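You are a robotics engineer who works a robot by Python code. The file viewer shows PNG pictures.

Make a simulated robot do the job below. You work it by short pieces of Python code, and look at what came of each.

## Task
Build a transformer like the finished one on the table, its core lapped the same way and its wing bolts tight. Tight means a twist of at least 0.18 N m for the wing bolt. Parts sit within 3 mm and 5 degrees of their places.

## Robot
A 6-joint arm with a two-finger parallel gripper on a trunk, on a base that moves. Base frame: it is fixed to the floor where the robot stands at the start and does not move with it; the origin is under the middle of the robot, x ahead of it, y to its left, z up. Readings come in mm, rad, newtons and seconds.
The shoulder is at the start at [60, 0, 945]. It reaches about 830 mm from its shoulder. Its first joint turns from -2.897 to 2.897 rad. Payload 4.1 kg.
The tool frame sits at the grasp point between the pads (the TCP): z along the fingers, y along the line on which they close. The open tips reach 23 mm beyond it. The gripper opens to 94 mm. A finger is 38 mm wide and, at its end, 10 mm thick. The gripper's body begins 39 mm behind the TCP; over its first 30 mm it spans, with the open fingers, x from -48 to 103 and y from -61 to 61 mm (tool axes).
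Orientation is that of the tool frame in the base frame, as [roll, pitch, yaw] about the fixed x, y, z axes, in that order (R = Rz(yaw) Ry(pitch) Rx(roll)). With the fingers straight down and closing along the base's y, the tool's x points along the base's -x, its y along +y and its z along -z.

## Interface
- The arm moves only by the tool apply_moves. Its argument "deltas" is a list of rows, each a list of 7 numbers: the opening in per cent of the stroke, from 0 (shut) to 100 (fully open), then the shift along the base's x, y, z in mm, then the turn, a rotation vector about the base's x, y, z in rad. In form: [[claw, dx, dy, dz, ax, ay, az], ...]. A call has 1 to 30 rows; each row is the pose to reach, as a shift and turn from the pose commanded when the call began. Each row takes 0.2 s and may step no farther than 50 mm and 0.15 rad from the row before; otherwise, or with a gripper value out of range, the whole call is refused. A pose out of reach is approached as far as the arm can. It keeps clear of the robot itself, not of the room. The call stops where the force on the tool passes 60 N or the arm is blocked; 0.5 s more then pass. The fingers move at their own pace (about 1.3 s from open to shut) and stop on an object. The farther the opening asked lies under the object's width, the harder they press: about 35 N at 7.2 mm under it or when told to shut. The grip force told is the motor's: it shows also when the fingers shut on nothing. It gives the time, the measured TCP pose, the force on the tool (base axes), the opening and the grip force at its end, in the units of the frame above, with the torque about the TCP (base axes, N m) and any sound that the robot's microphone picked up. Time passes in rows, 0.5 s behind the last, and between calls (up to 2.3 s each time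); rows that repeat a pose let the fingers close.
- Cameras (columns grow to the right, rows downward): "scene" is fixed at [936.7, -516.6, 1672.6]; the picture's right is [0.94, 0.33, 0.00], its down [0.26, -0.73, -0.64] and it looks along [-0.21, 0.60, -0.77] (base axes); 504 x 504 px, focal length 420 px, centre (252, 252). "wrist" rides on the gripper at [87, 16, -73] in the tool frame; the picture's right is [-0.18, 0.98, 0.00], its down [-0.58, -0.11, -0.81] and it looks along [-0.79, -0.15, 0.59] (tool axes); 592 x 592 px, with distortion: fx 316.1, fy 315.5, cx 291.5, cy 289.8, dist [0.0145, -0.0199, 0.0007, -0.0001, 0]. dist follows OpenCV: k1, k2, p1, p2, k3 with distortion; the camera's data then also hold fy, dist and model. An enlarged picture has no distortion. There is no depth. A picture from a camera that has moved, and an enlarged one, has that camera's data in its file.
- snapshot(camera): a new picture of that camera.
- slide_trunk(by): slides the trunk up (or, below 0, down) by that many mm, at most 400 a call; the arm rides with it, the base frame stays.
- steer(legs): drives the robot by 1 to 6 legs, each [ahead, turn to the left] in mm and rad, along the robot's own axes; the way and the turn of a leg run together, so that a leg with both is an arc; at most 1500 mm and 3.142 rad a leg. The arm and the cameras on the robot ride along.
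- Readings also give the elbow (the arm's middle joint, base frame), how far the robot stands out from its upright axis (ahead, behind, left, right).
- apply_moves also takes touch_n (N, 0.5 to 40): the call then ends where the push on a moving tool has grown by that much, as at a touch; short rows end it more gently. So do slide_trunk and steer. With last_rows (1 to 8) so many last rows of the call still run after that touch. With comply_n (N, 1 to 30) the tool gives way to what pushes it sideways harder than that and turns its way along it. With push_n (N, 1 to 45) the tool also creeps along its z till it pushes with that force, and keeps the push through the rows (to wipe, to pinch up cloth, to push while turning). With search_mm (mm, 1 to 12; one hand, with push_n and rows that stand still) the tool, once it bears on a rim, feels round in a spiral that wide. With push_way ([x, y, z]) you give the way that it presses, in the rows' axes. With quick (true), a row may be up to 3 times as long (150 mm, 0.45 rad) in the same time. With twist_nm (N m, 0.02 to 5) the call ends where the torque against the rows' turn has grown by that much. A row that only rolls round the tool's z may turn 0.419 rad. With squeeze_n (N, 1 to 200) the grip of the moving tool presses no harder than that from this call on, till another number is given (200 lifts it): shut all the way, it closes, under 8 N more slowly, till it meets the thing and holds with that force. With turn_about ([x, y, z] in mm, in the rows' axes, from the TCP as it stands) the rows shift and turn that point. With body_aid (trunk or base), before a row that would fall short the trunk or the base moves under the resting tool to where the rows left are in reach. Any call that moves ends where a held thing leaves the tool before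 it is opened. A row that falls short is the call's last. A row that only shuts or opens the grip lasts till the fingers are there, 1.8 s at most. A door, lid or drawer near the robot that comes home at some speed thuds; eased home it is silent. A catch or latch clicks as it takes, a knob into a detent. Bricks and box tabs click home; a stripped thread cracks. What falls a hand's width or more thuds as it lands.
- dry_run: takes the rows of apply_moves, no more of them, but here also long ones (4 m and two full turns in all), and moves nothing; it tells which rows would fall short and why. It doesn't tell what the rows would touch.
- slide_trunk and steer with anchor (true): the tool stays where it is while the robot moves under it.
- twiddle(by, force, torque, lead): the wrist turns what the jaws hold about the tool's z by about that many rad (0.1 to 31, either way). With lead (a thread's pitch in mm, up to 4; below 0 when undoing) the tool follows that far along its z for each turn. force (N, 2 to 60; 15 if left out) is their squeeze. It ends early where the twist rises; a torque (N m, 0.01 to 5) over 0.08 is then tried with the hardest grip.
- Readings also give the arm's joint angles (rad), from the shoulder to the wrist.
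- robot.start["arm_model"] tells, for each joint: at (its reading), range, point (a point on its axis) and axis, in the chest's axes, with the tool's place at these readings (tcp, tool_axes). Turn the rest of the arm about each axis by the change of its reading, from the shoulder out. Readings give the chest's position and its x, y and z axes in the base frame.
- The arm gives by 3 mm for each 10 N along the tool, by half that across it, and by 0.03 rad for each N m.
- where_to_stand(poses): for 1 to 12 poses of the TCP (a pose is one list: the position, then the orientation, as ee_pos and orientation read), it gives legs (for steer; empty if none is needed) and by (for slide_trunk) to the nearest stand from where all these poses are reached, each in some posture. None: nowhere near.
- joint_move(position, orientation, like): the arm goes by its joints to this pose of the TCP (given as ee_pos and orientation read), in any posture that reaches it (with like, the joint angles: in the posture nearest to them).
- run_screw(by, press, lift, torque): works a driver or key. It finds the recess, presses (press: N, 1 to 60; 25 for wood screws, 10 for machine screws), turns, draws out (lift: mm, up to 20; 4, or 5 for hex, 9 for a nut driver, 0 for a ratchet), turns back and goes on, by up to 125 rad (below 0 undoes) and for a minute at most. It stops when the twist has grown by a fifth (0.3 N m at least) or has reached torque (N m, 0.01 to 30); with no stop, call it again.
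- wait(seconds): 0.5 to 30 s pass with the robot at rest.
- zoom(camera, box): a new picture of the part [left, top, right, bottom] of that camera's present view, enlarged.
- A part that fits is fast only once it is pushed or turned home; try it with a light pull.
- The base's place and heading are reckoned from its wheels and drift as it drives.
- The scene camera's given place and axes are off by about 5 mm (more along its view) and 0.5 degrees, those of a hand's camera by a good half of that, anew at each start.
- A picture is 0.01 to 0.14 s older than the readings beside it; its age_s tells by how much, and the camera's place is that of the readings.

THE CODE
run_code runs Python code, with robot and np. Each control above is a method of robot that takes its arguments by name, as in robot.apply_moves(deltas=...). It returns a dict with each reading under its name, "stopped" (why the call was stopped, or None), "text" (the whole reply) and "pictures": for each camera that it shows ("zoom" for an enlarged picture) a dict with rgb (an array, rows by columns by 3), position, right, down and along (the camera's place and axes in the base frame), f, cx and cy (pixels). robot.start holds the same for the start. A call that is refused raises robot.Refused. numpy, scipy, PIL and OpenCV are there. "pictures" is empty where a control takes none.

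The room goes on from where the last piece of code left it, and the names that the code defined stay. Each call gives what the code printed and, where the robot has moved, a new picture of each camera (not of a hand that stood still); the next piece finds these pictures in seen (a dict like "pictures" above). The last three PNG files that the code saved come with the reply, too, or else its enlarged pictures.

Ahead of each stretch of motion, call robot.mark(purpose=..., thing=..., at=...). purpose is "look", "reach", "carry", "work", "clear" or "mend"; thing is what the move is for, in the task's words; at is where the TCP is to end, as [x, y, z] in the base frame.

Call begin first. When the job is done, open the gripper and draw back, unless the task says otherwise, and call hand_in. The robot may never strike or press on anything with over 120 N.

Request:
begin()

```text
The code runs in /workdir/runs/start0.
time_s: 0.0
ee_pos: [357.4, -252.9, 1118.4]
orientation: [-3.141, -0.001, 3.141]
contact_force: [-0.8, 0.0, -0.3]
torque: [-0.01, 0.01, 0.03]
width: 94.0
grasp_force: 0.0
joint angles: [0.705, 0.059, 0.0, 1.496, 0.0, 1.587, -0.705]
elbow: [104.2, -35.5, 1255.4]
trunk travel left (down, up): [-375.0, 215.0]
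robot x, y, heading: [-1.4, -0.5, -0.003]
stands out: [410.0, 255.0, 295.0, 314.0]
chest position: [0.6, 0.4, 944.0]
chest axes: [[1.0, 0.0, 0.0], [0.0, 1.0, 0.0], [0.0, 0.0, 1.0]]
at 0 s; pictures: scene, wrist
```

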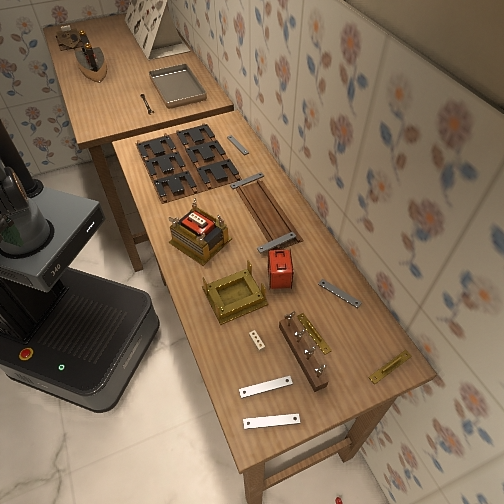

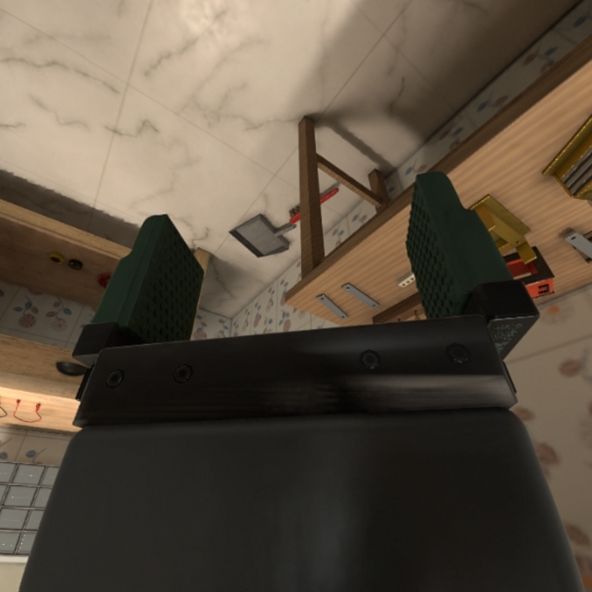

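```python
print(robot.start.keys())
print(robot.start['arm_model'])
for k,p in robot.start['pictures'].items():
    print(k,{a:b for a,b in p.items() if a!='rgb'})
from PIL import Image
import cv2
def save(im,name):
    Image.fromarray(im).save(name)
z=robot.zoom(camera='scene',box=[155,185,245,275])
print({a:b for a,b in z['pictures']['zoom'].items() if a!='rgb'}, z['pictures']['zoom']['rgb'].shape)
z2=robot.zoom(camera='scene',box=[125,110,255,240])
z3=robot.zoom(camera='scene',box=[190,225,310,345])
```

```text
dict_keys(['stopped', 'text', 'time_s', 'ee_pos', 'orientation', 'contact_force', 'torque', 'width', 'grasp_force', 'joint angles', 'elbow', 'trunk travel left (down, up)', 'robot x, y, heading', 'stands out', 'chest position', 'chest axes', 'pictures', 'arm_model'])
{'at': [0.70511, 0.05986, 0.0, 1.4954, 0.0, 1.5865, -0.70511], 'range': [[-2.86234, 2.86234], [-1.46608, 2.05949], [0.0, 0.0], [0.03491, 2.56563], [-2.86234, 2.86234], [-2.00713, 2.00713], [-3.00197, 3.00197]], 'point': [[60.0, 0.0, -160.8], [60.0, 0.0, 0.1], [64.3, -3.6, 93.5], [101.8, -35.5, 309.5], [183.4, -105.0, 347.4], [357.9, -253.5, 350.9], [357.8, -253.5, 280.9]], 'axis': [[0.0, 0.0, -1.0], [0.6481, 0.7616, 0.0], [0.0, 0.0, 0.0], [0.6481, 0.7616, 0.0], [0.7615, -0.648, 0.0155], [0.6481, 0.7616, 0.0], [-0.0001, 0.0001, -1.0]], 'slides': [False, False, False, False, False, False, False], 'tcp': [357.8, -253.4, 173.9], 'tool_axes': [[-1.0, -0.0001, 0.0001], [-0.0001, 1.0, 0.0001], [-0.0001, 0.0001, -1.0]]}
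scene {'position': array([ 936.7, -516.6, 1672.6]), 'right': array([0.9433, 0.3318, 0.    ]), 'down': array([ 0.2557, -0.7271, -0.6371]), 'along': array([-0.2114,  0.601 , -0.7708]), 'f': 420.5, 'cx': 252.0, 'cy': 252.0, 'age_s': 0.119}
wrist {'position': array([ 270.2, -236.7, 1192.7]), 'right': array([ 0.1854,  0.9826, -0.0014]), 'down': array([ 0.5819, -0.1087,  0.8059]), 'along': array([ 0.7919, -0.1503, -0.592 ]), 'f': 316.1, 'cx': 291.5, 'cy': 289.8, 'fy': 315.5, 'dist': array([ 0.0145, -0.0199,  0.0007, -0.0001,  0.    ]), 'model': 'radial', 'age_s': 0.135}
{'position': array([ 936.7, -516.6, 1672.6]), 'right': array([0.9433, 0.3318, 0.    ]), 'down': array([ 0.2557, -0.7271, -0.6371]), 'along': array([-0.2114,  0.601 , -0.7708]), 'f': 2354.9, 'cx': 543.2, 'cy': 375.2, 'age_s': 0.119} (504, 504, 3)
at 0 s; pictures: 002_zoom.png, 003_zoom.png, 004_zoom.png
```

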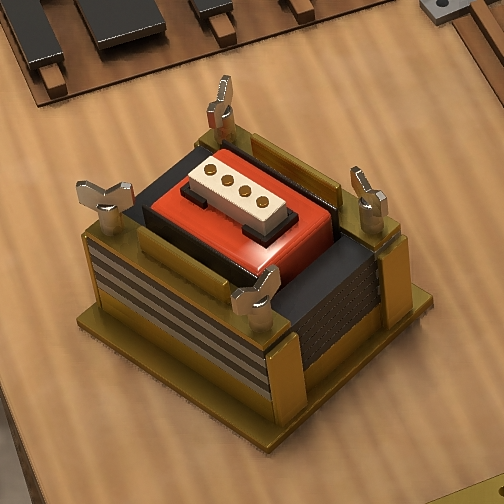

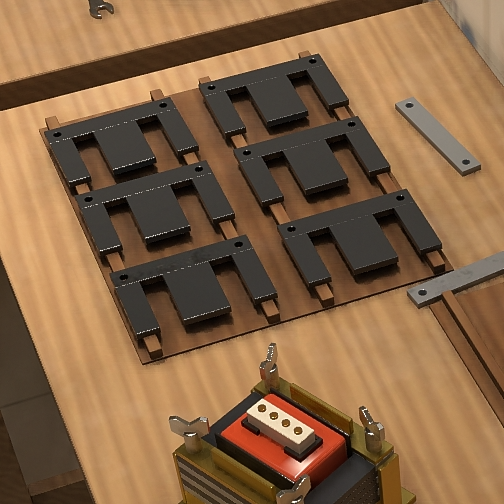

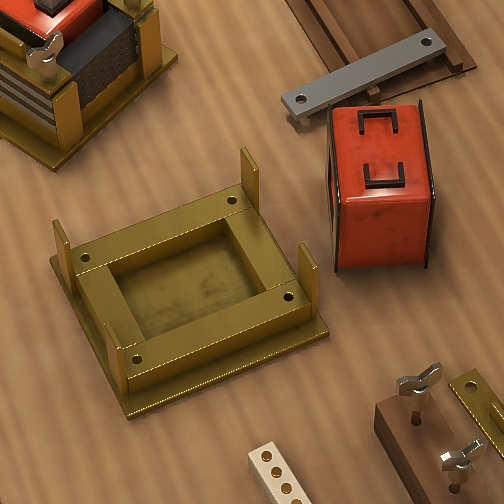

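```python
z=robot.zoom(camera='scene',box=[220,160,320,260])
z2=robot.zoom(camera='scene',box=[240,300,340,400])
z3=robot.zoom(camera='scene',box=[230,260,430,460])
```

```text
at 0 s; pictures: 005_zoom.png, 006_zoom.png, 007_zoom.png
```

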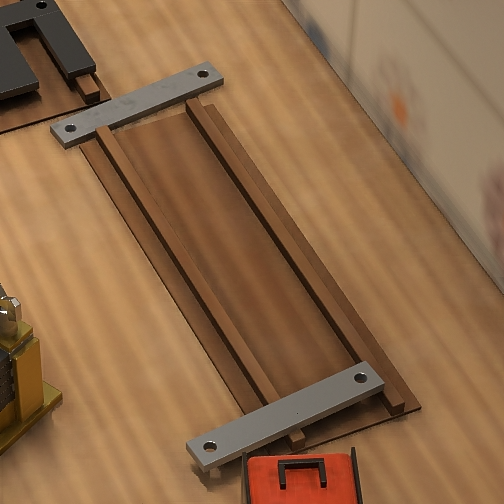

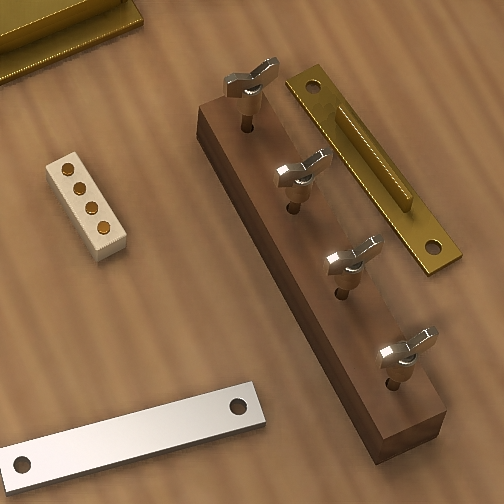

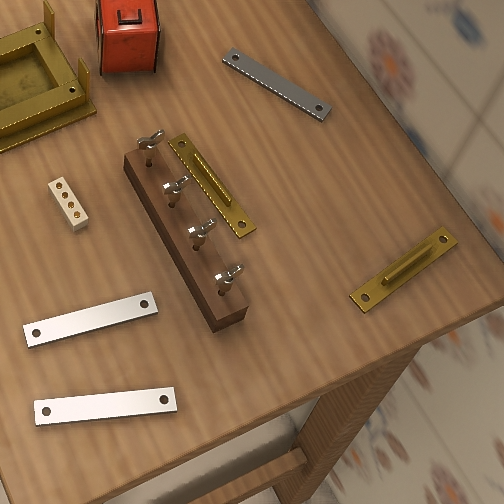

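```python
def zoomx(cam,box,name=None,scale=2):
    z=robot.zoom(camera=cam,box=box)['pictures']['zoom']
    if name:
        im=Image.fromarray(z['rgb']); im=im.resize((int(im.width*scale),int(im.height*scale)),Image.LANCZOS); im.save(name)
    return z
za=zoomx('scene',[165,215,215,265],'a.png')
zb=zoomx('scene',[190,215,240,265],'b.png')
zc=zoomx('scene',[170,192,230,252],'c.png')
```

```text
at 0 s; pictures: a.png, b.png, c.png
```

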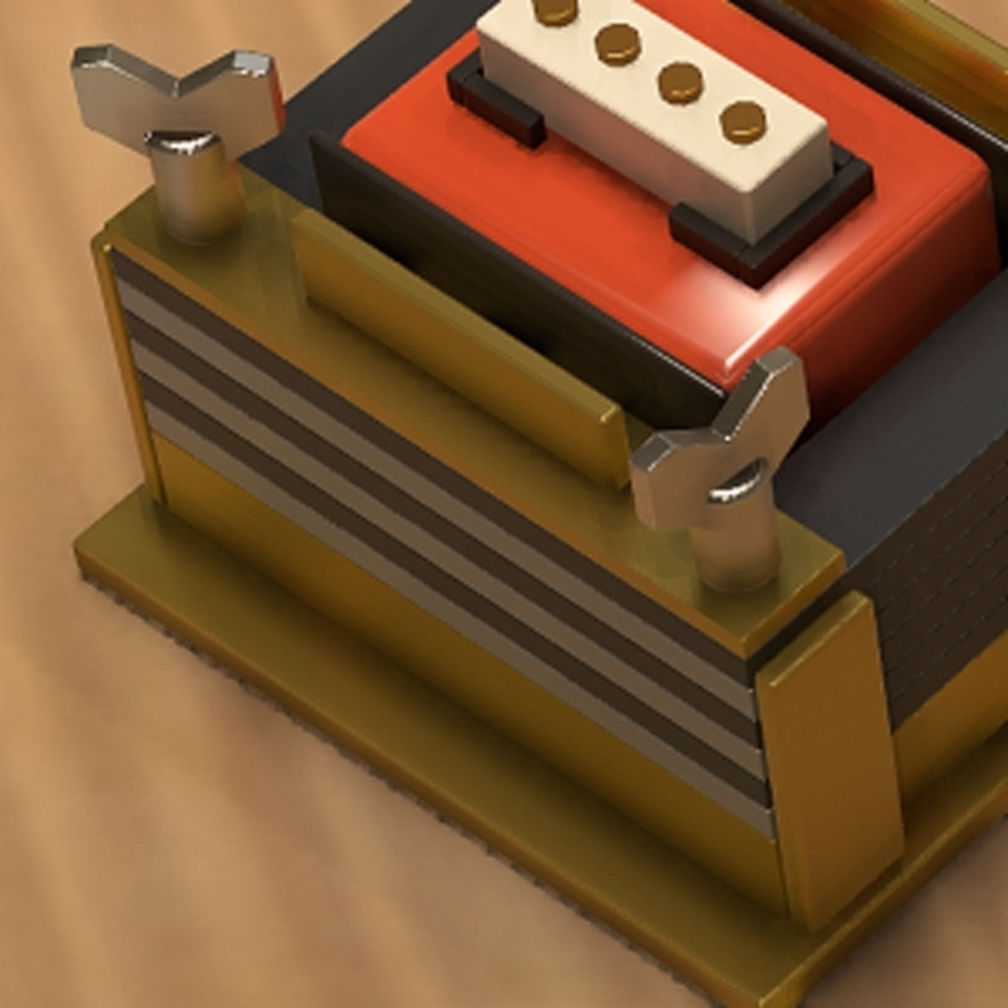

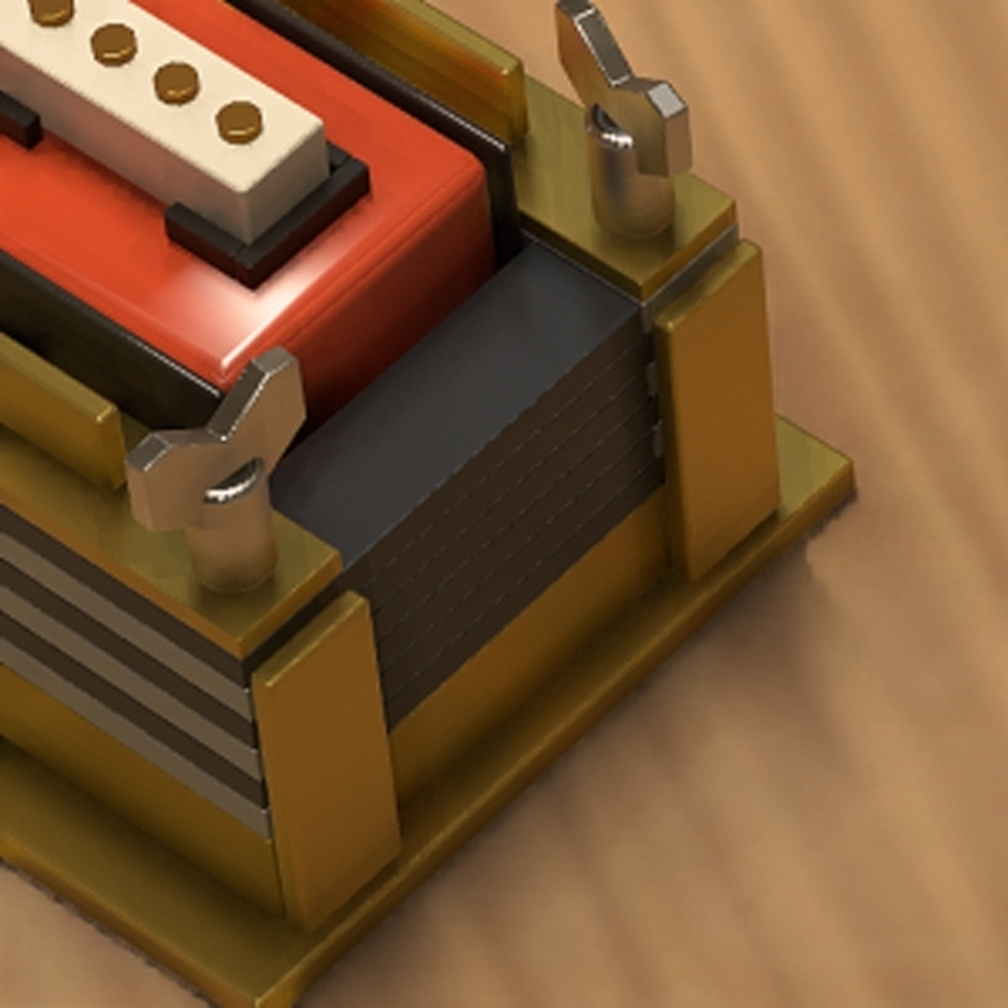

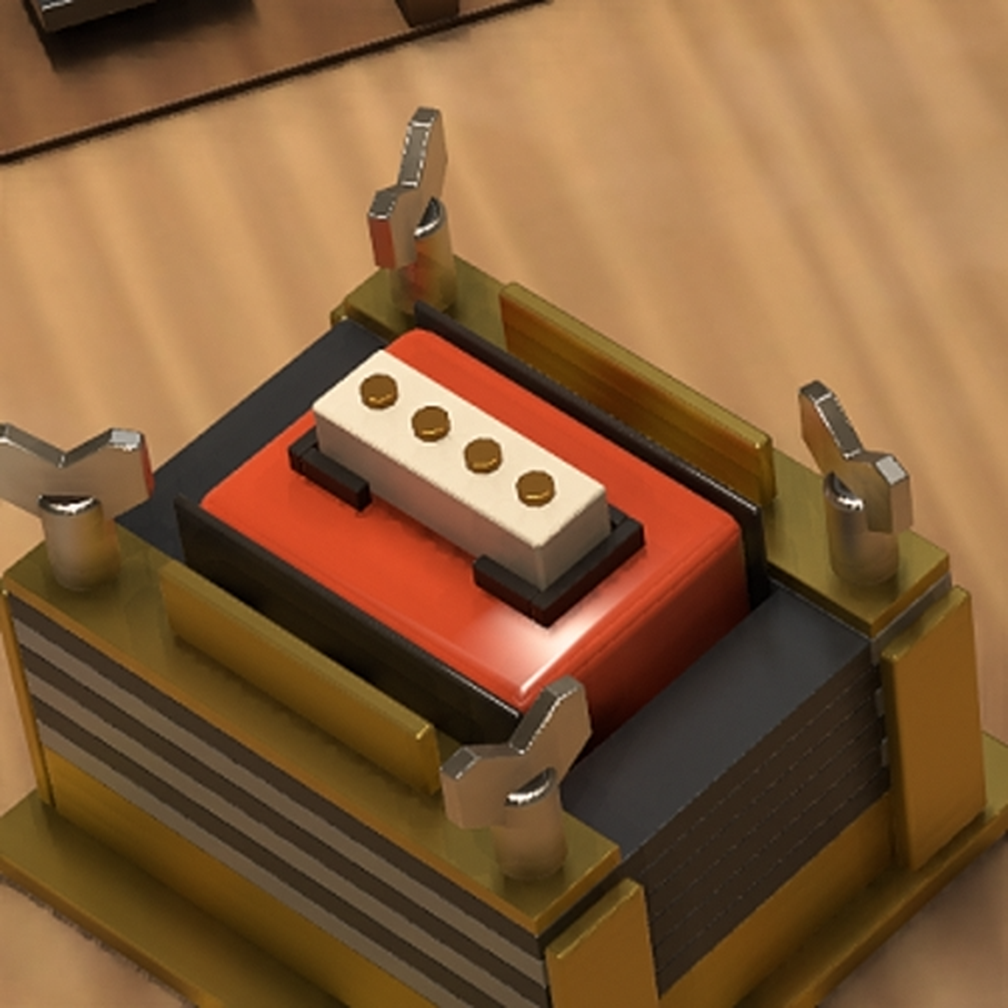

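```python
w1=zoomx('wrist',[280,240,420,380],'a.png')
w2=zoomx('wrist',[452,160,592,300],'b.png')
s1=zoomx('scene',[230,360,314,444],'c.png')
print({a:b for a,b in w1.items() if a!='rgb'})
```

```text
{'position': array([ 270.2, -236.7, 1192.7]), 'right': array([ 0.1854,  0.9826, -0.0014]), 'down': array([ 0.5819, -0.1087,  0.8059]), 'along': array([ 0.7919, -0.1503, -0.592 ]), 'f': 1335.7, 'cx': 49.1, 'cy': 210.7, 'age_s': 0.135}
at 0 s; pictures: a.png, b.png, c.png
```

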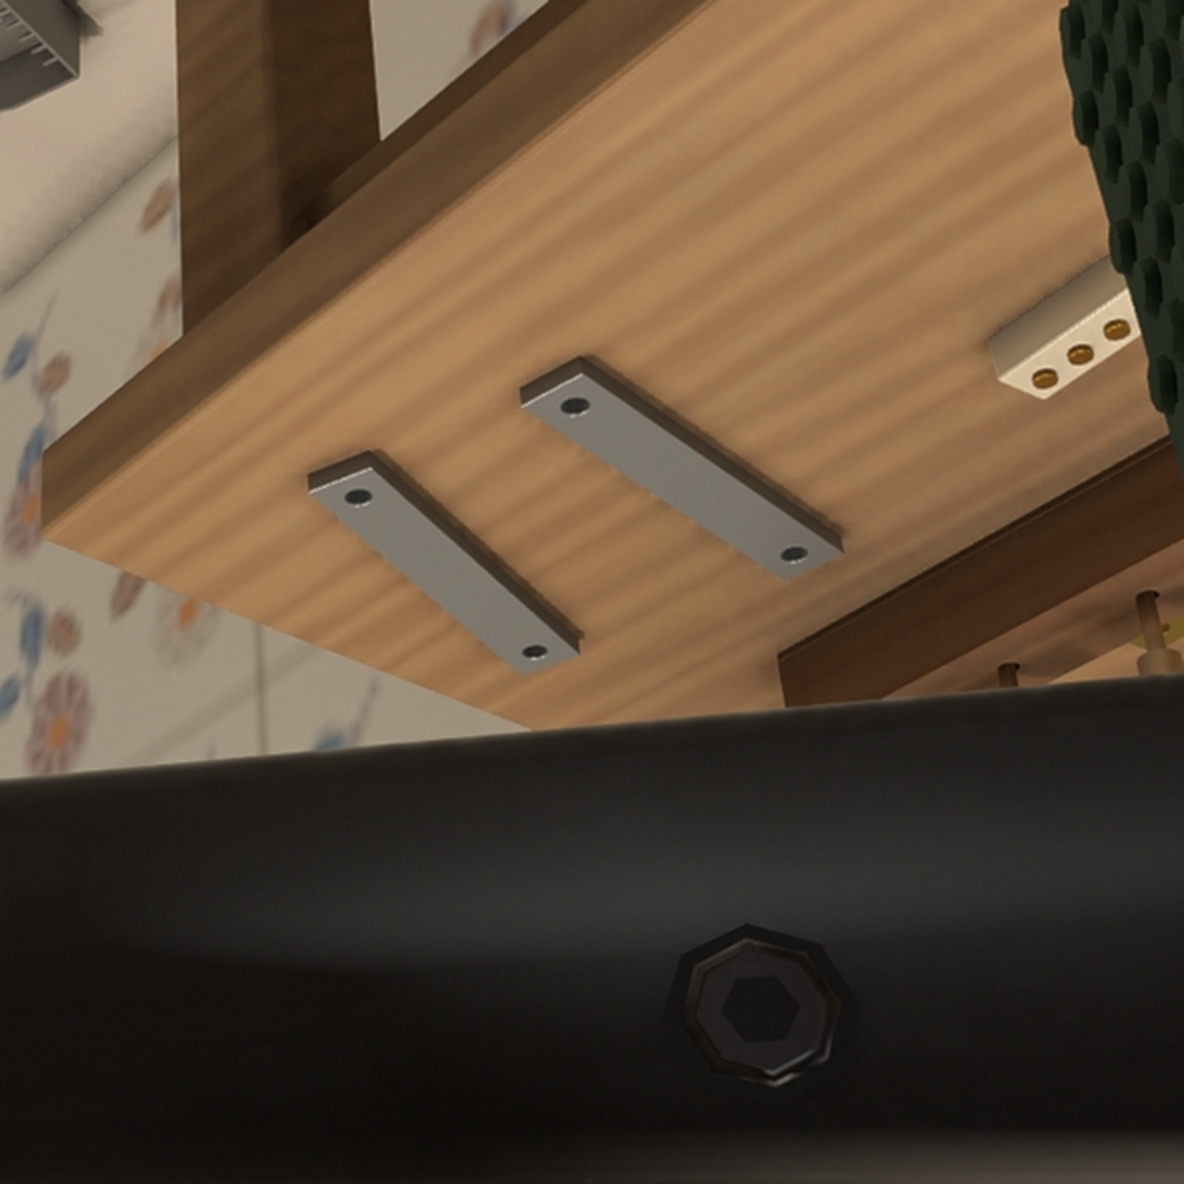

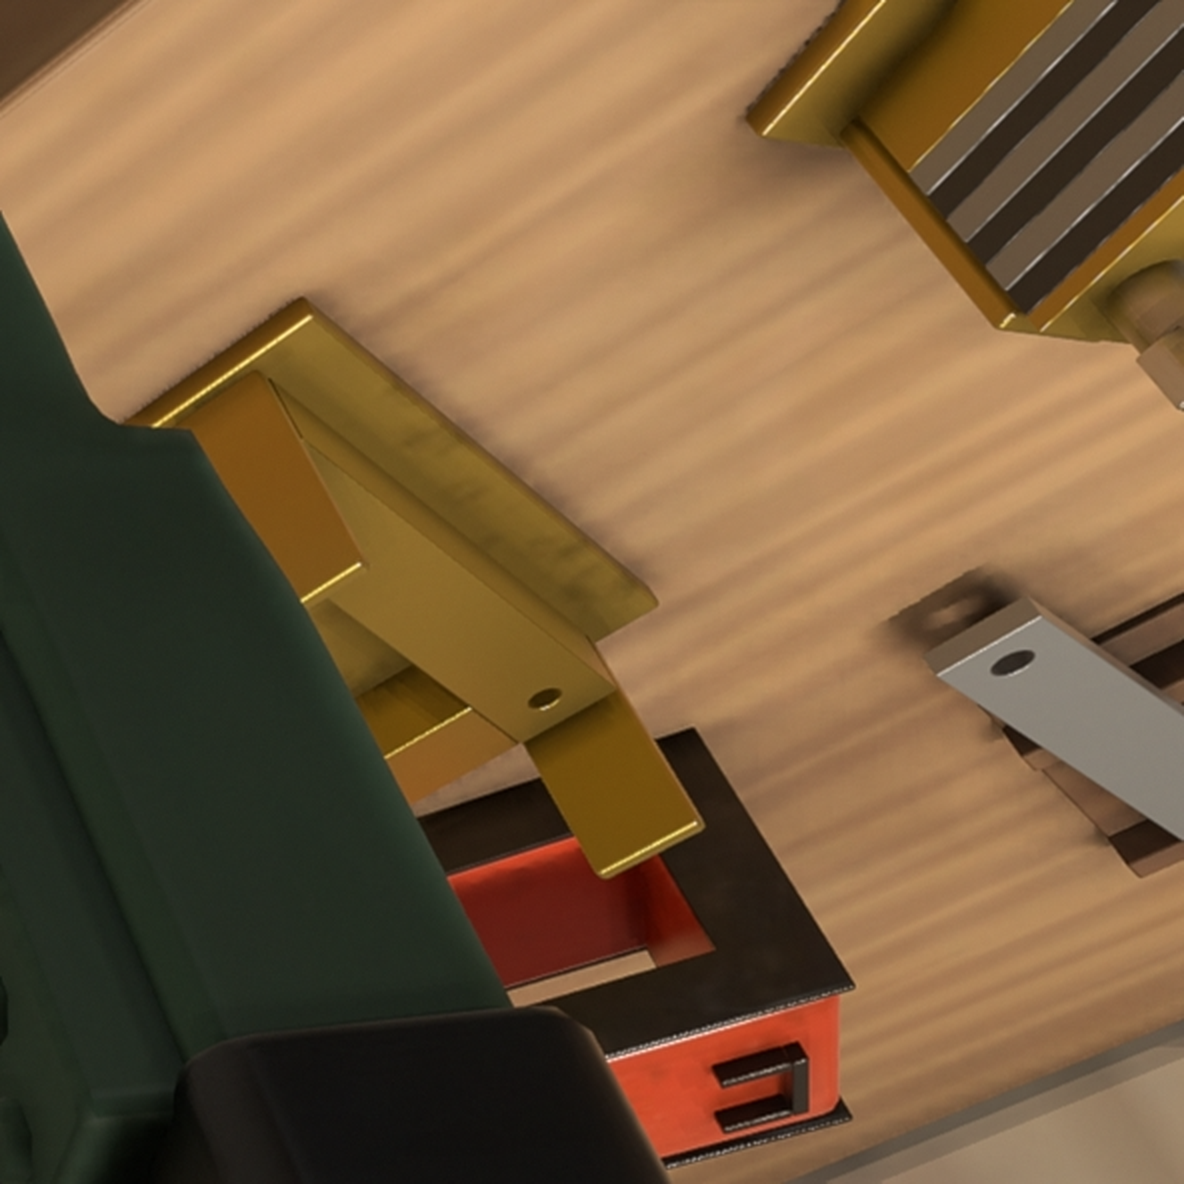

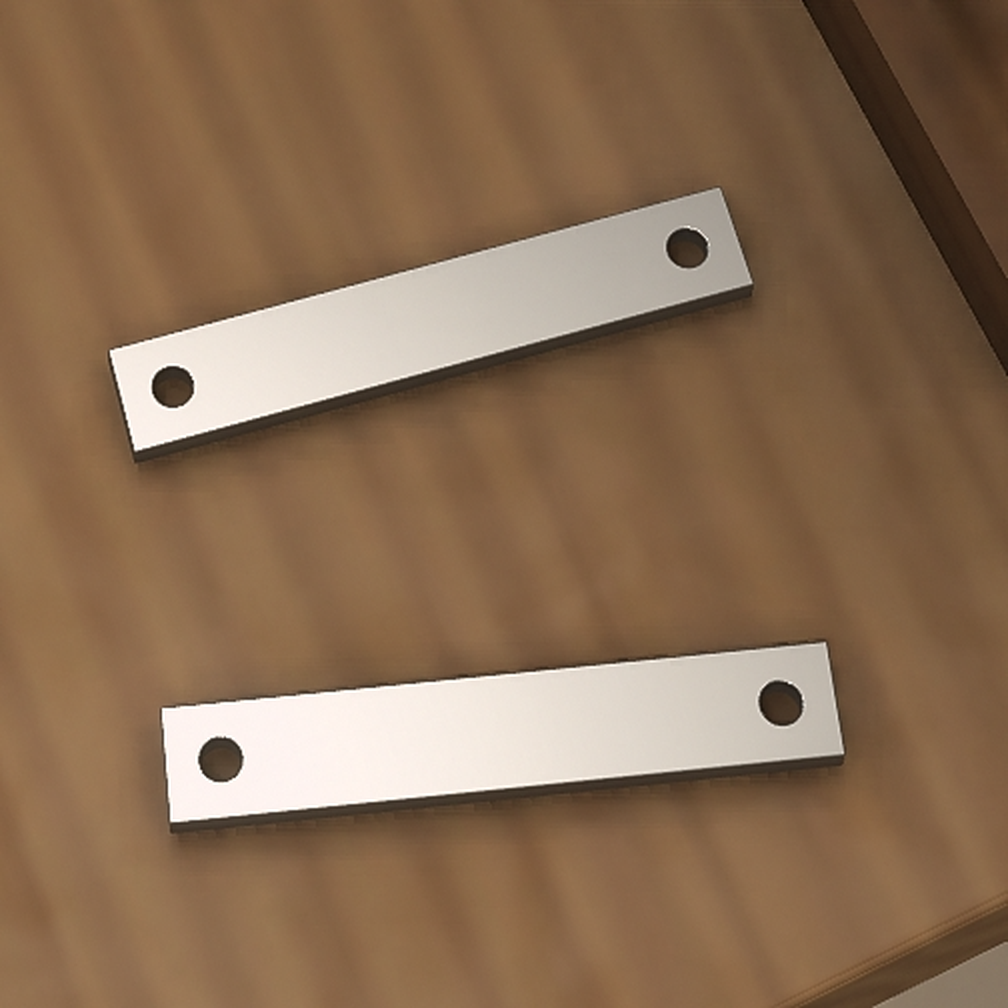

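```python
np.set_printoptions(precision=2,suppress=True,linewidth=160)
from scipy.spatial.transform import Rotation as Rot
def ray(p,u,v,s=1):
    u=u/s; v=v/s
    x=(u-p['cx'])/p['f']; y=(v-p['cy'])/p.get('fy',p['f'])
    if 'dist' in p:
        K=np.array([[p['f'],0,p['cx']],[0,p['fy'],p['cy']],[0,0,1.]])
        x,y=cv2.undistortPoints(np.array([[[u,v]]],float),K,np.array(p['dist'],float))[0,0]
    d=p['along']+x*p['right']+y*p['down']
    return np.array(p['position'],float),d/np.linalg.norm(d)
def onz(p,u,v,z,s=1):
    o,d=ray(p,u,v,s); return o+d*(z-o[2])/d[2]
def tri(rays):
    A=np.zeros((3,3));b=np.zeros(3)
    for o,d in rays:
        M=np.eye(3)-np.outer(d,d);A+=M;b+=M@o
    X=np.linalg.solve(A,b)
    return X,[np.linalg.norm(np.cross(X-o,d)) for o,d in rays]
def proj(p,X,s=1):
    X=np.atleast_2d(X)-p['position']
    x=X@p['right']/(X@p['along']);y=X@p['down']/(X@p['along'])
    if 'dist' in p:
        k1,k2,p1,p2,k3=p['dist'];r2=x*x+y*y;g=1+k1*r2+k2*r2*r2+k3*r2**3
        x,y=x*g+2*p1*x*y+p2*(r2+2*x*x),y*g+p1*(r2+2*y*y)+2*p2*x*y
    return np.c_[x*p['f']+p['cx'],y*p.get('fy',p['f'])+p['cy']]*s
for a,b in [((358,496),(220,759)),((534,651),(780,702)),((574,405),(172,386)),((793,553),(687,247))]:
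    print(tri([ray(w1,*a,2),ray(s1,*b,2)]))
s2=zoomx('scene',[195,252,279,336],'a.png')
s3=zoomx('scene',[236,222,320,306],'b.png')
```

```text
(array([ 837.84, -269.44,  804.33]), [np.float64(7.277077226145683), np.float64(7.277077226145703)])
(array([ 923.74, -229.45,  803.91]), [np.float64(7.257626541785825), np.float64(7.257626541785728)])
(array([ 808.96, -213.07,  804.34]), [np.float64(7.541427871337431), np.float64(7.541427871337401)])
(array([ 887.12, -158.96,  803.75]), [np.float64(7.545949521136945), np.float64(7.545949521136893)])
at 0 s; pictures: a.png, b.png
```

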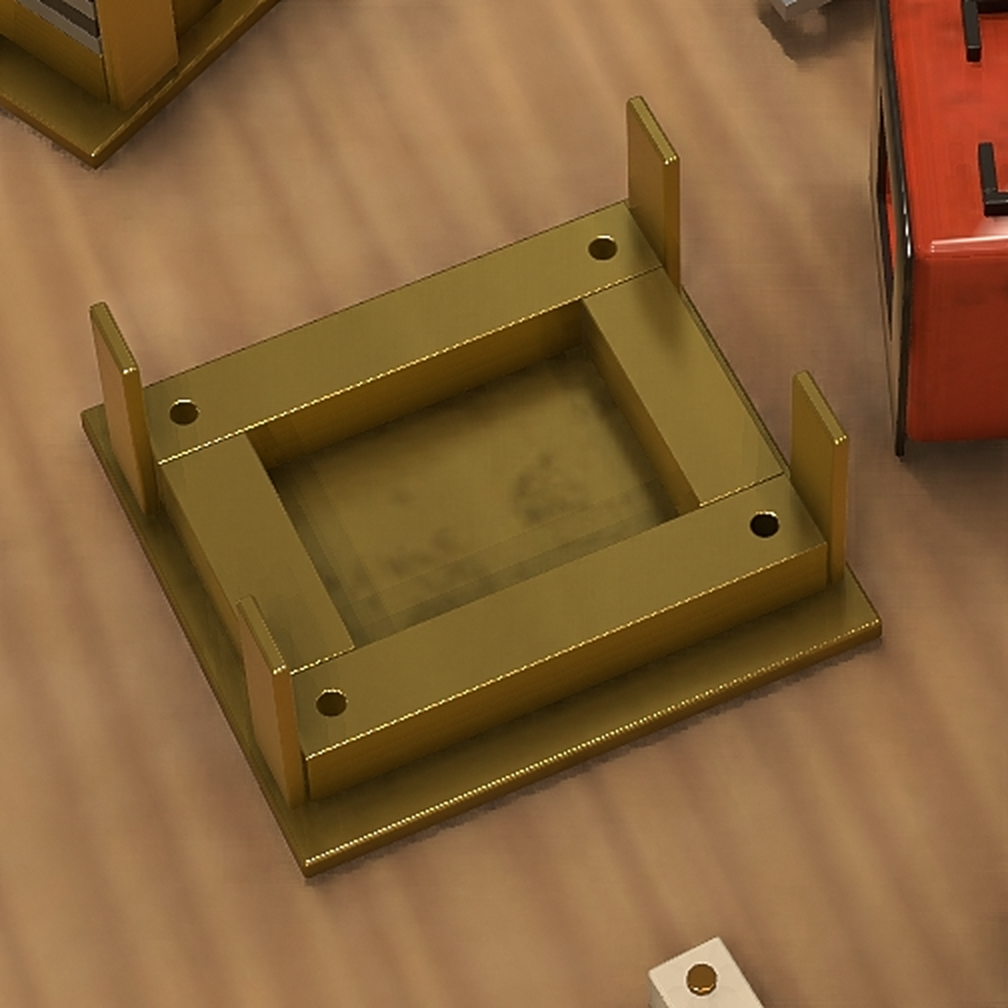

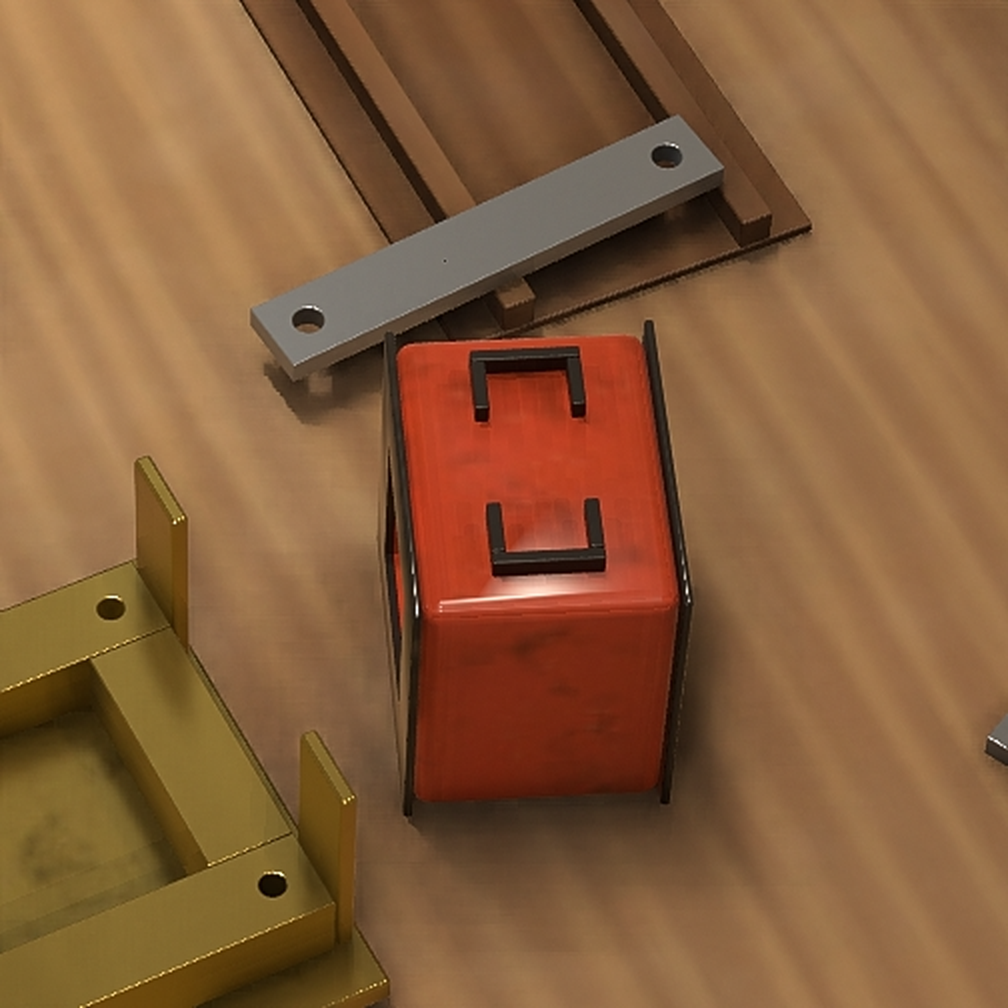

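```python
def scene_mosaic(x0=90,y0=100,x1=460,y1=490,step=76):
    tiles=[]
    for y in range(y0,y1,step):
        for x in range(x0,x1,step):
            xx=min(x,420);yy=min(y,420)
            tiles.append(robot.zoom(camera='scene',box=[xx,yy,xx+84,yy+84])['pictures']['zoom'])
    return tiles
tiles0=scene_mosaic()
def ortho(tiles,c,ang,w,h,z,res=1.0):
    # image right = direction ang ; image up = ang+90deg
    ex=np.array([np.cos(ang),np.sin(ang),0]);ey=np.array([-np.sin(ang),np.cos(ang),0])
    W=int(w/res);H=int(h/res)
    u,v=np.meshgrid(np.arange(W),np.arange(H))
    P=np.array([c[0],c[1],z])+((u-W/2)*res)[...,None]*ex+((H/2-v)*res)[...,None]*ey
    out=np.zeros((H,W,3),np.uint8)
    for t in tiles:
        q=proj(t,P.reshape(-1,3)).reshape(H,W,2).astype(np.float32)
        hh,ww=t['rgb'].shape[:2]
        front=((P-t['position'])@t['along'])>0
        m=(q[...,0]>1)&(q[...,0]<ww-2)&(q[...,1]>1)&(q[...,1]<hh-2)&front
        im=cv2.remap(t['rgb'],q[...,0]-.5,q[...,1]-.5,cv2.INTER_CUBIC)
        out[m]=im[m]
    return out
sc=robot.start['pictures']['scene']
for nm,uv in dict(c1=(238,470),c2=(437,376),c3=(113,142),c4=(228,112)).items(): print(nm,onz(sc,*uv,800))
im=ortho([sc]+tiles0,(550,300),0,1500,1500,802,1.25)
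for x in range(-200,1300,100):
    u=int((x-550)/1.25+600);cv2.line(im,(u,0),(u,1200),(255,255,255),1);cv2.putText(im,str(x),(u+2,14),0,.45,(0,255,255),1)
for y in range(-400,1050,100):
    v=int(600-(y-300)/1.25);cv2.line(im,(0,v),(1200,v),(255,255,255),1);cv2.putText(im,str(y),(2,v-2),0,.45,(0,255,255),1)
save(im,'a.png')
```

```text
c1 [ 849.33 -347.8   800.  ]
c2 [1190.66  -31.85  800.  ]
c3 [ 84.37 467.77 800.  ]
c4 [389.46 770.61 800.  ]
at 0 s; pictures: a.png
```

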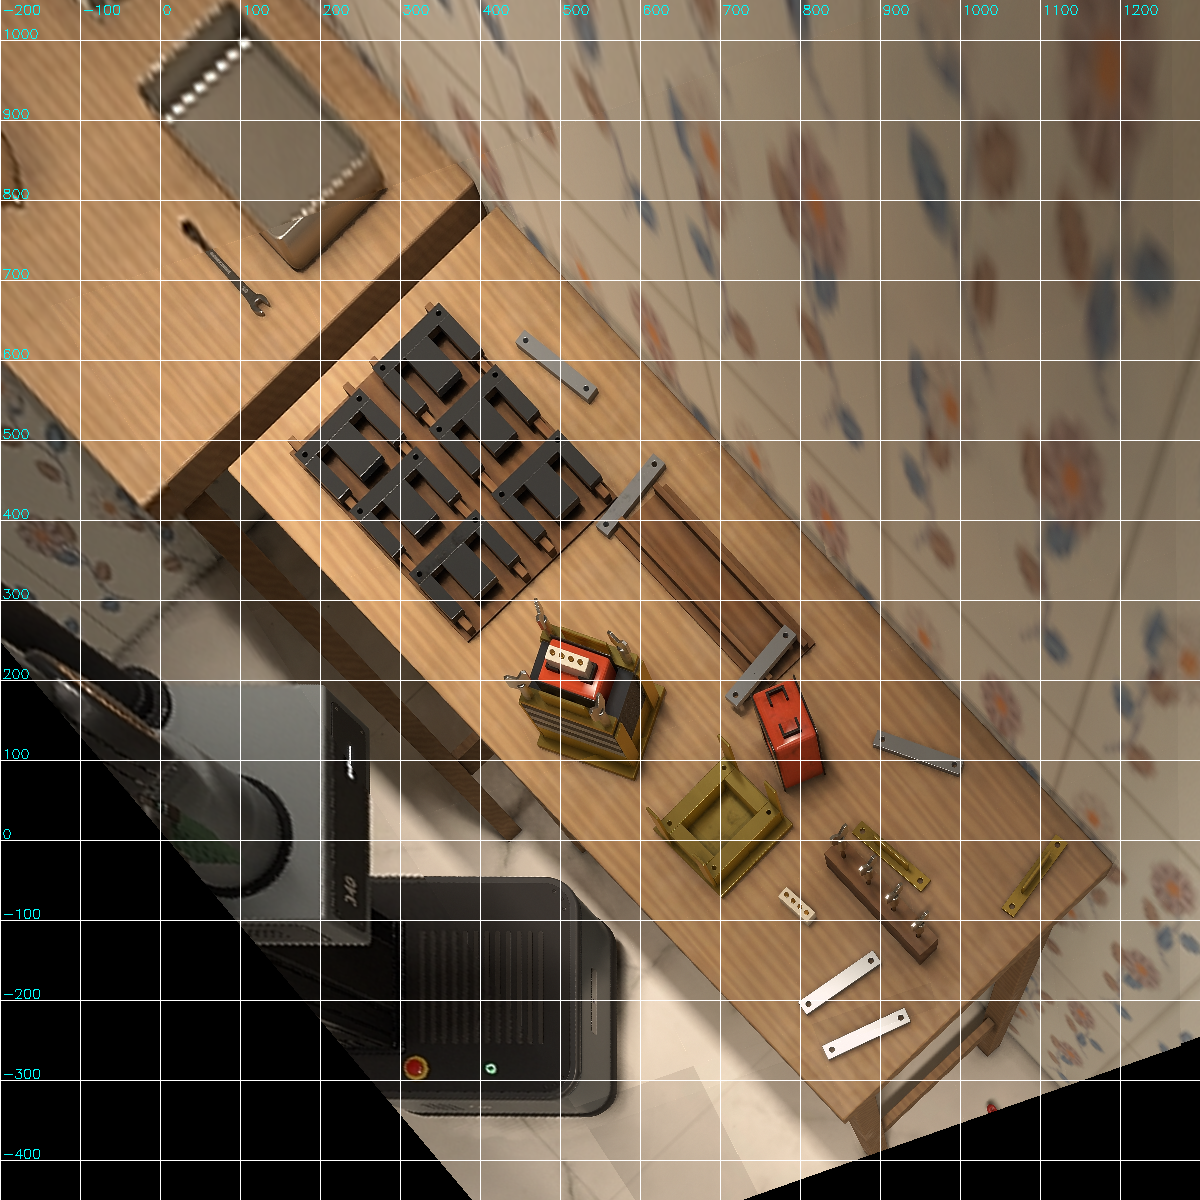

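```python
def heightof(p,bot,top,z0,s=2):
    B=onz(p,*bot,z0,s); o,d=ray(p,*top,s)
    X,r=tri([(o,d),(B,np.array([0,0,1.]))]); return B,X[2]-z0,r[0]
print('plate',heightof(s2,(308,879),(306,863),800))
print('post',heightof(s2,(296,808),(279,671),804))
print('post2',heightof(s2,(838,578),(841,438),804))
print('rail',heightof(s2,(311,798),(307,759),804))
print('rail',heightof(s2,(827,585),(826,546),804))
zr=818
H=[onz(s2,*q,zr,2) for q in [(184,411),(602,247),(764,523),(331,702)]]
print(np.array(H)); print([np.linalg.norm(H[i]-H[(i+1)%4]) for i in range(4)])
c=np.mean(H,0); ex=(H[1]-H[0]+H[2]-H[3]); ex/=np.linalg.norm(ex); ey=np.cross([0,0,1],ex); print(c,np.degrees(np.arctan2(ex[1],ex[0])))
def loc(P): return np.array([(P-c)@ex,(P-c)@ey,P[2]])
for nm,q,z in [('rail',(307,759),zr),('rail',(826,546),zr),('rail',(626,200),zr),('rec',(247,432),zr),('rec',(581,299),zr),('rec',(700,505),zr),('rec',(355,648),zr),
   ('plate',(306,863),804),('plate',(881,624),804),('plate',(81,413),804)]:
    print(nm,loc(onz(s2,*q,z,2)))
s4=zoomx('scene',[150,160,214,224],'a.png')
s5=zoomx('scene',[0,150,170,320],'b.png')
s6=zoomx('scene',[0,250,180,430],'c.png')
```

```text
plate (array([702.02, -71.66, 800.  ]), np.float64(6.218193293411105), np.float64(0.01655900005989082))
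post (array([694.89, -59.75, 804.  ]), np.float64(50.59036572629145), np.float64(0.11108920909621284))
post2 (array([778.86,  26.77, 804.  ]), np.float64(50.04102805110563), np.float64(0.2932724116948022))
rail (array([696.82, -56.67, 804.  ]), np.float64(14.76465154494474), np.float64(0.030448485169539748))
rail (array([777.28,  24.42, 804.  ]), np.float64(14.313995802577665), np.float64(0.25696914349687516))
[[641.64  12.04 818.  ]
 [708.43  80.16 818.  ]
 [763.15  25.58 818.  ]
 [696.24 -42.64 818.  ]]
[np.float64(95.39902042354342), np.float64(77.28522572031498), np.float64(95.54780567127804), np.float64(77.27440357717764)]
[702.37  18.78 818.  ] 45.559406353803915
rail [-57.55 -48.45 818.  ]
rail [ 56.13 -49.11 818.  ]
rail [ 58.04  47.63 818.  ]
rec [-37.74  28.09 818.  ]
rec [ 38.25  28.33 818.  ]
rec [ 37.72 -29.01 818.  ]
rec [-38.86 -29.29 818.  ]
plate [-64.45 -61.84 804.  ]
plate [ 62.02 -62.69 804.  ]
plate [-64.06  57.18 804.  ]
at 0 s; pictures: a.png, b.png, c.png
```

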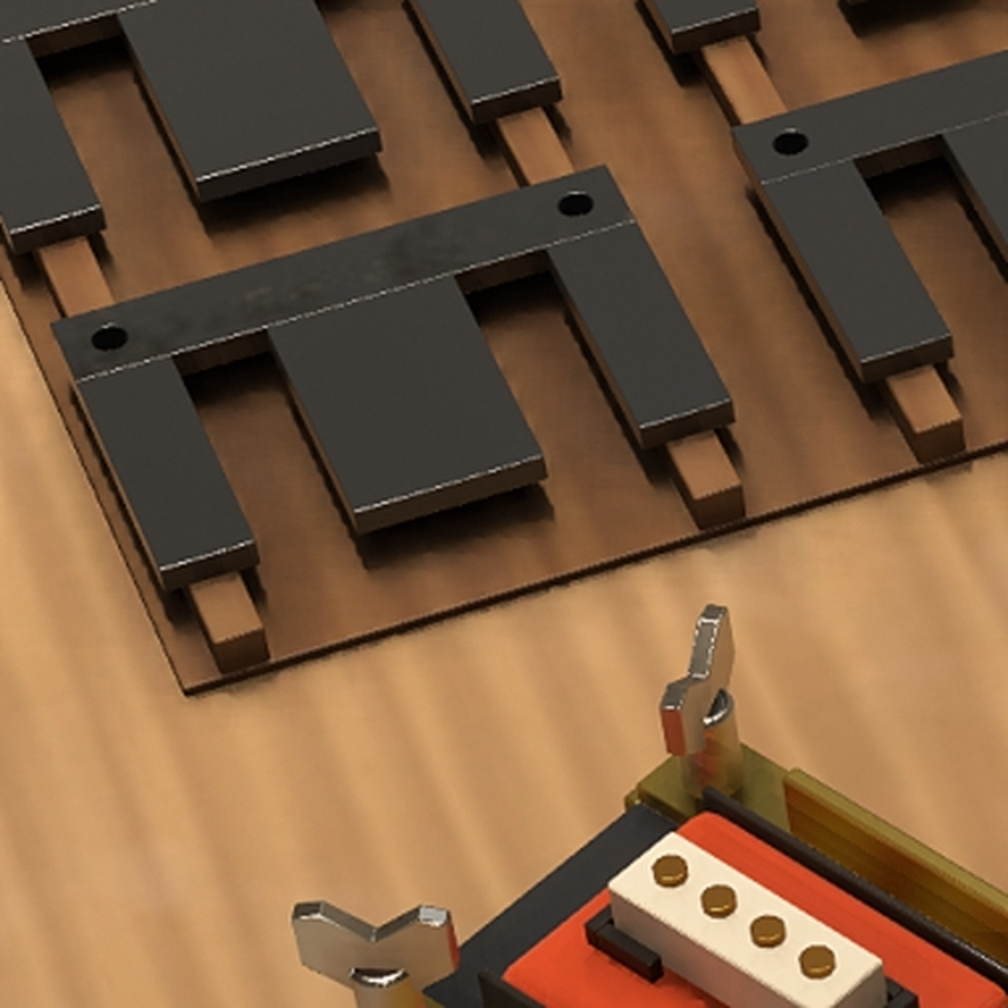

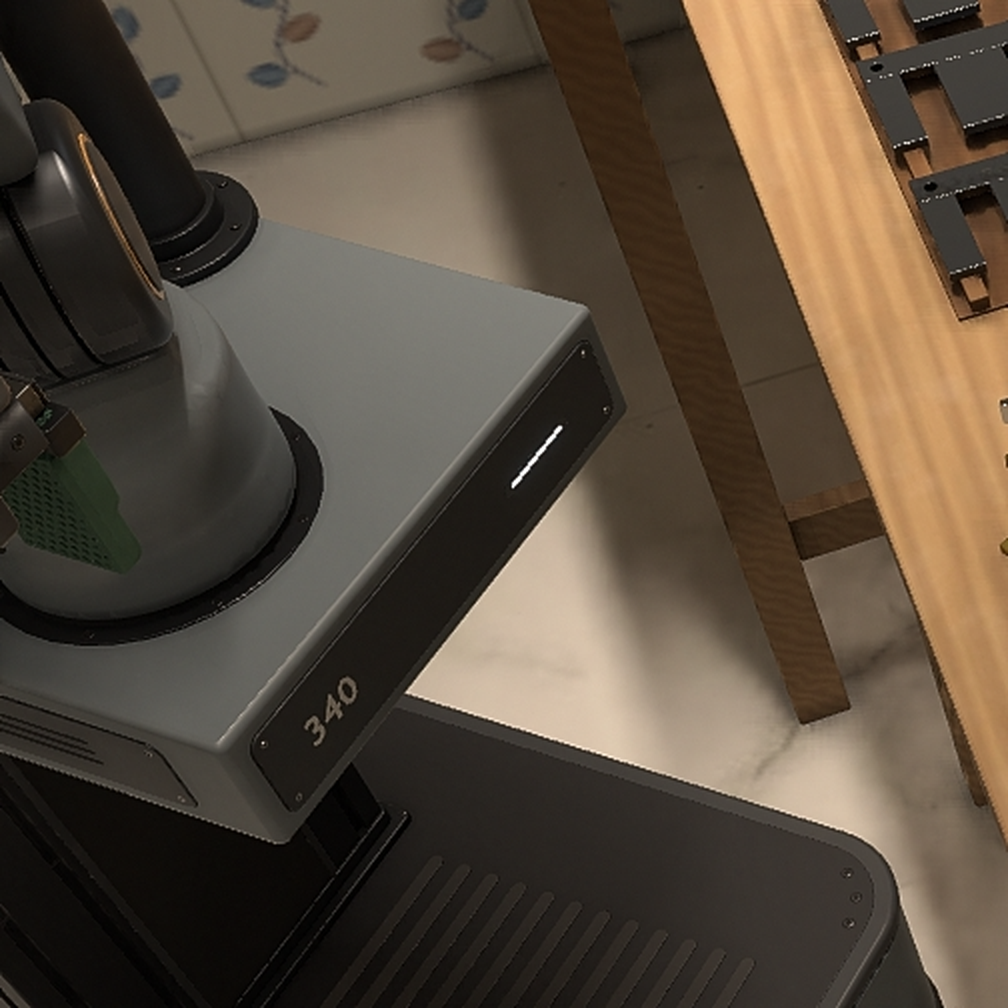

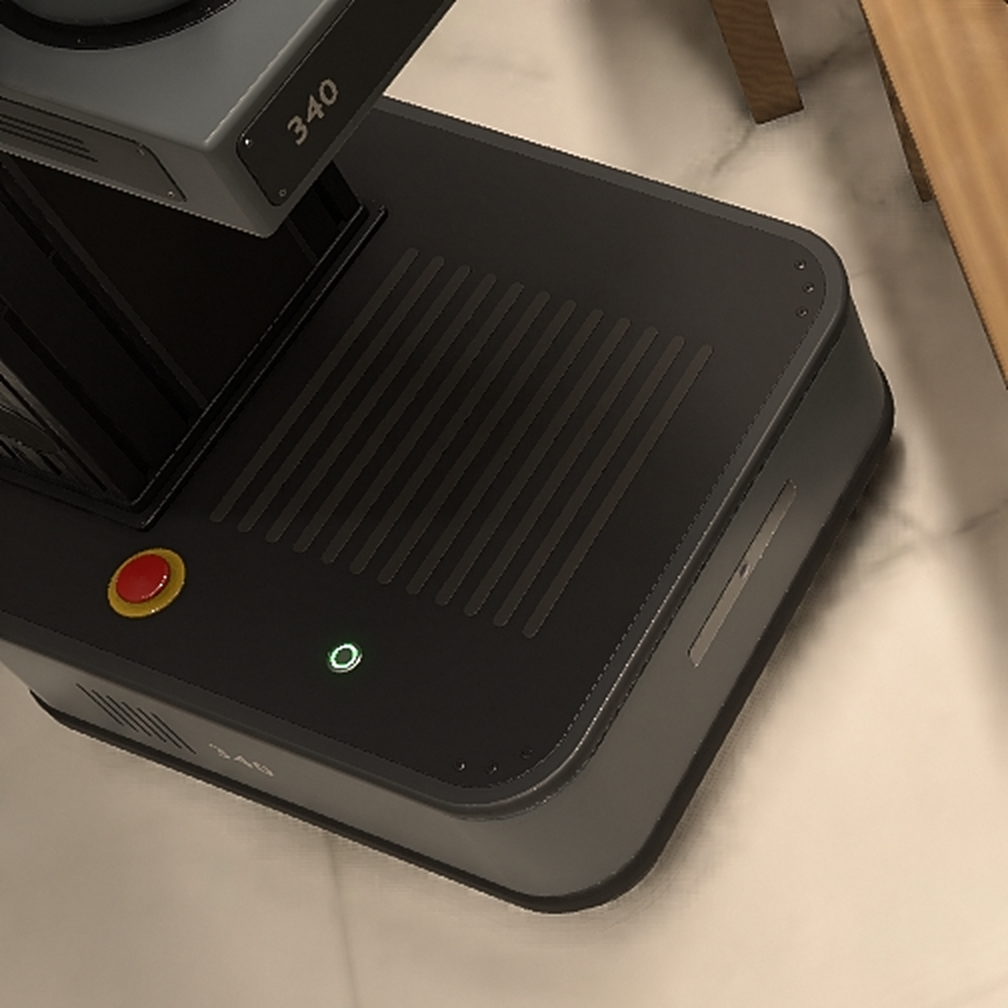

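```python
f1=zoomx('wrist',[60,190,240,370],'a.png')
f2=zoomx('wrist',[380,160,560,340],'b.png')
f3=zoomx('scene',[0,190,70,260],'c.png')
for z in (760,780,800,820):
    print(z,onz(s5,587,306,z,2),onz(s5,222,750,z,2))
print(heightof(s5,(285,843),(222,750),690))
print('E thick',heightof(s4,(357,532),(354,513),810),heightof(s4,(545,478),(543,458),810))
print('rail',heightof(s4,(221,675),(215,642),802),heightof(s4,(700,530),(697,499),802))
print('leg floor', onz(s5,800,722,0,2),onz(s5,850,708,0,2), onz(sc,248,500,0))
```

```text
760 [167.6  229.05 760.  ] [171.05 -76.78 760.  ]
780 [184.46 212.71 780.  ] [187.83 -86.41 780.  ]
800 [201.31 196.37 800.  ] [204.61 -96.05 800.  ]
820 [218.17 180.03 820.  ] [ 221.39 -105.69  820.  ]
(array([175.31, -78.71, 690.  ]), np.float64(74.80690101115442), np.float64(0.22224239595782735))
E thick (array([399.94, 291.01, 810.  ]), np.float64(4.829808224337398), np.float64(0.06590642073052258)) (array([427.27, 316.75, 810.  ]), np.float64(5.065047346406118), np.float64(0.12129835593082011))
rail (array([388.35, 254.25, 802.  ]), np.float64(8.45913218230828), np.float64(0.11892207148336512)) (array([457.04, 320.93, 802.  ]), np.float64(7.943572091121723), np.float64(0.1316062266030201))
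leg floor [-28.35 474.42   0.  ] [  4.  501.4   0. ] [ 835.21 -270.03    0.  ]
at 0 s; pictures: a.png, b.png, c.png
```

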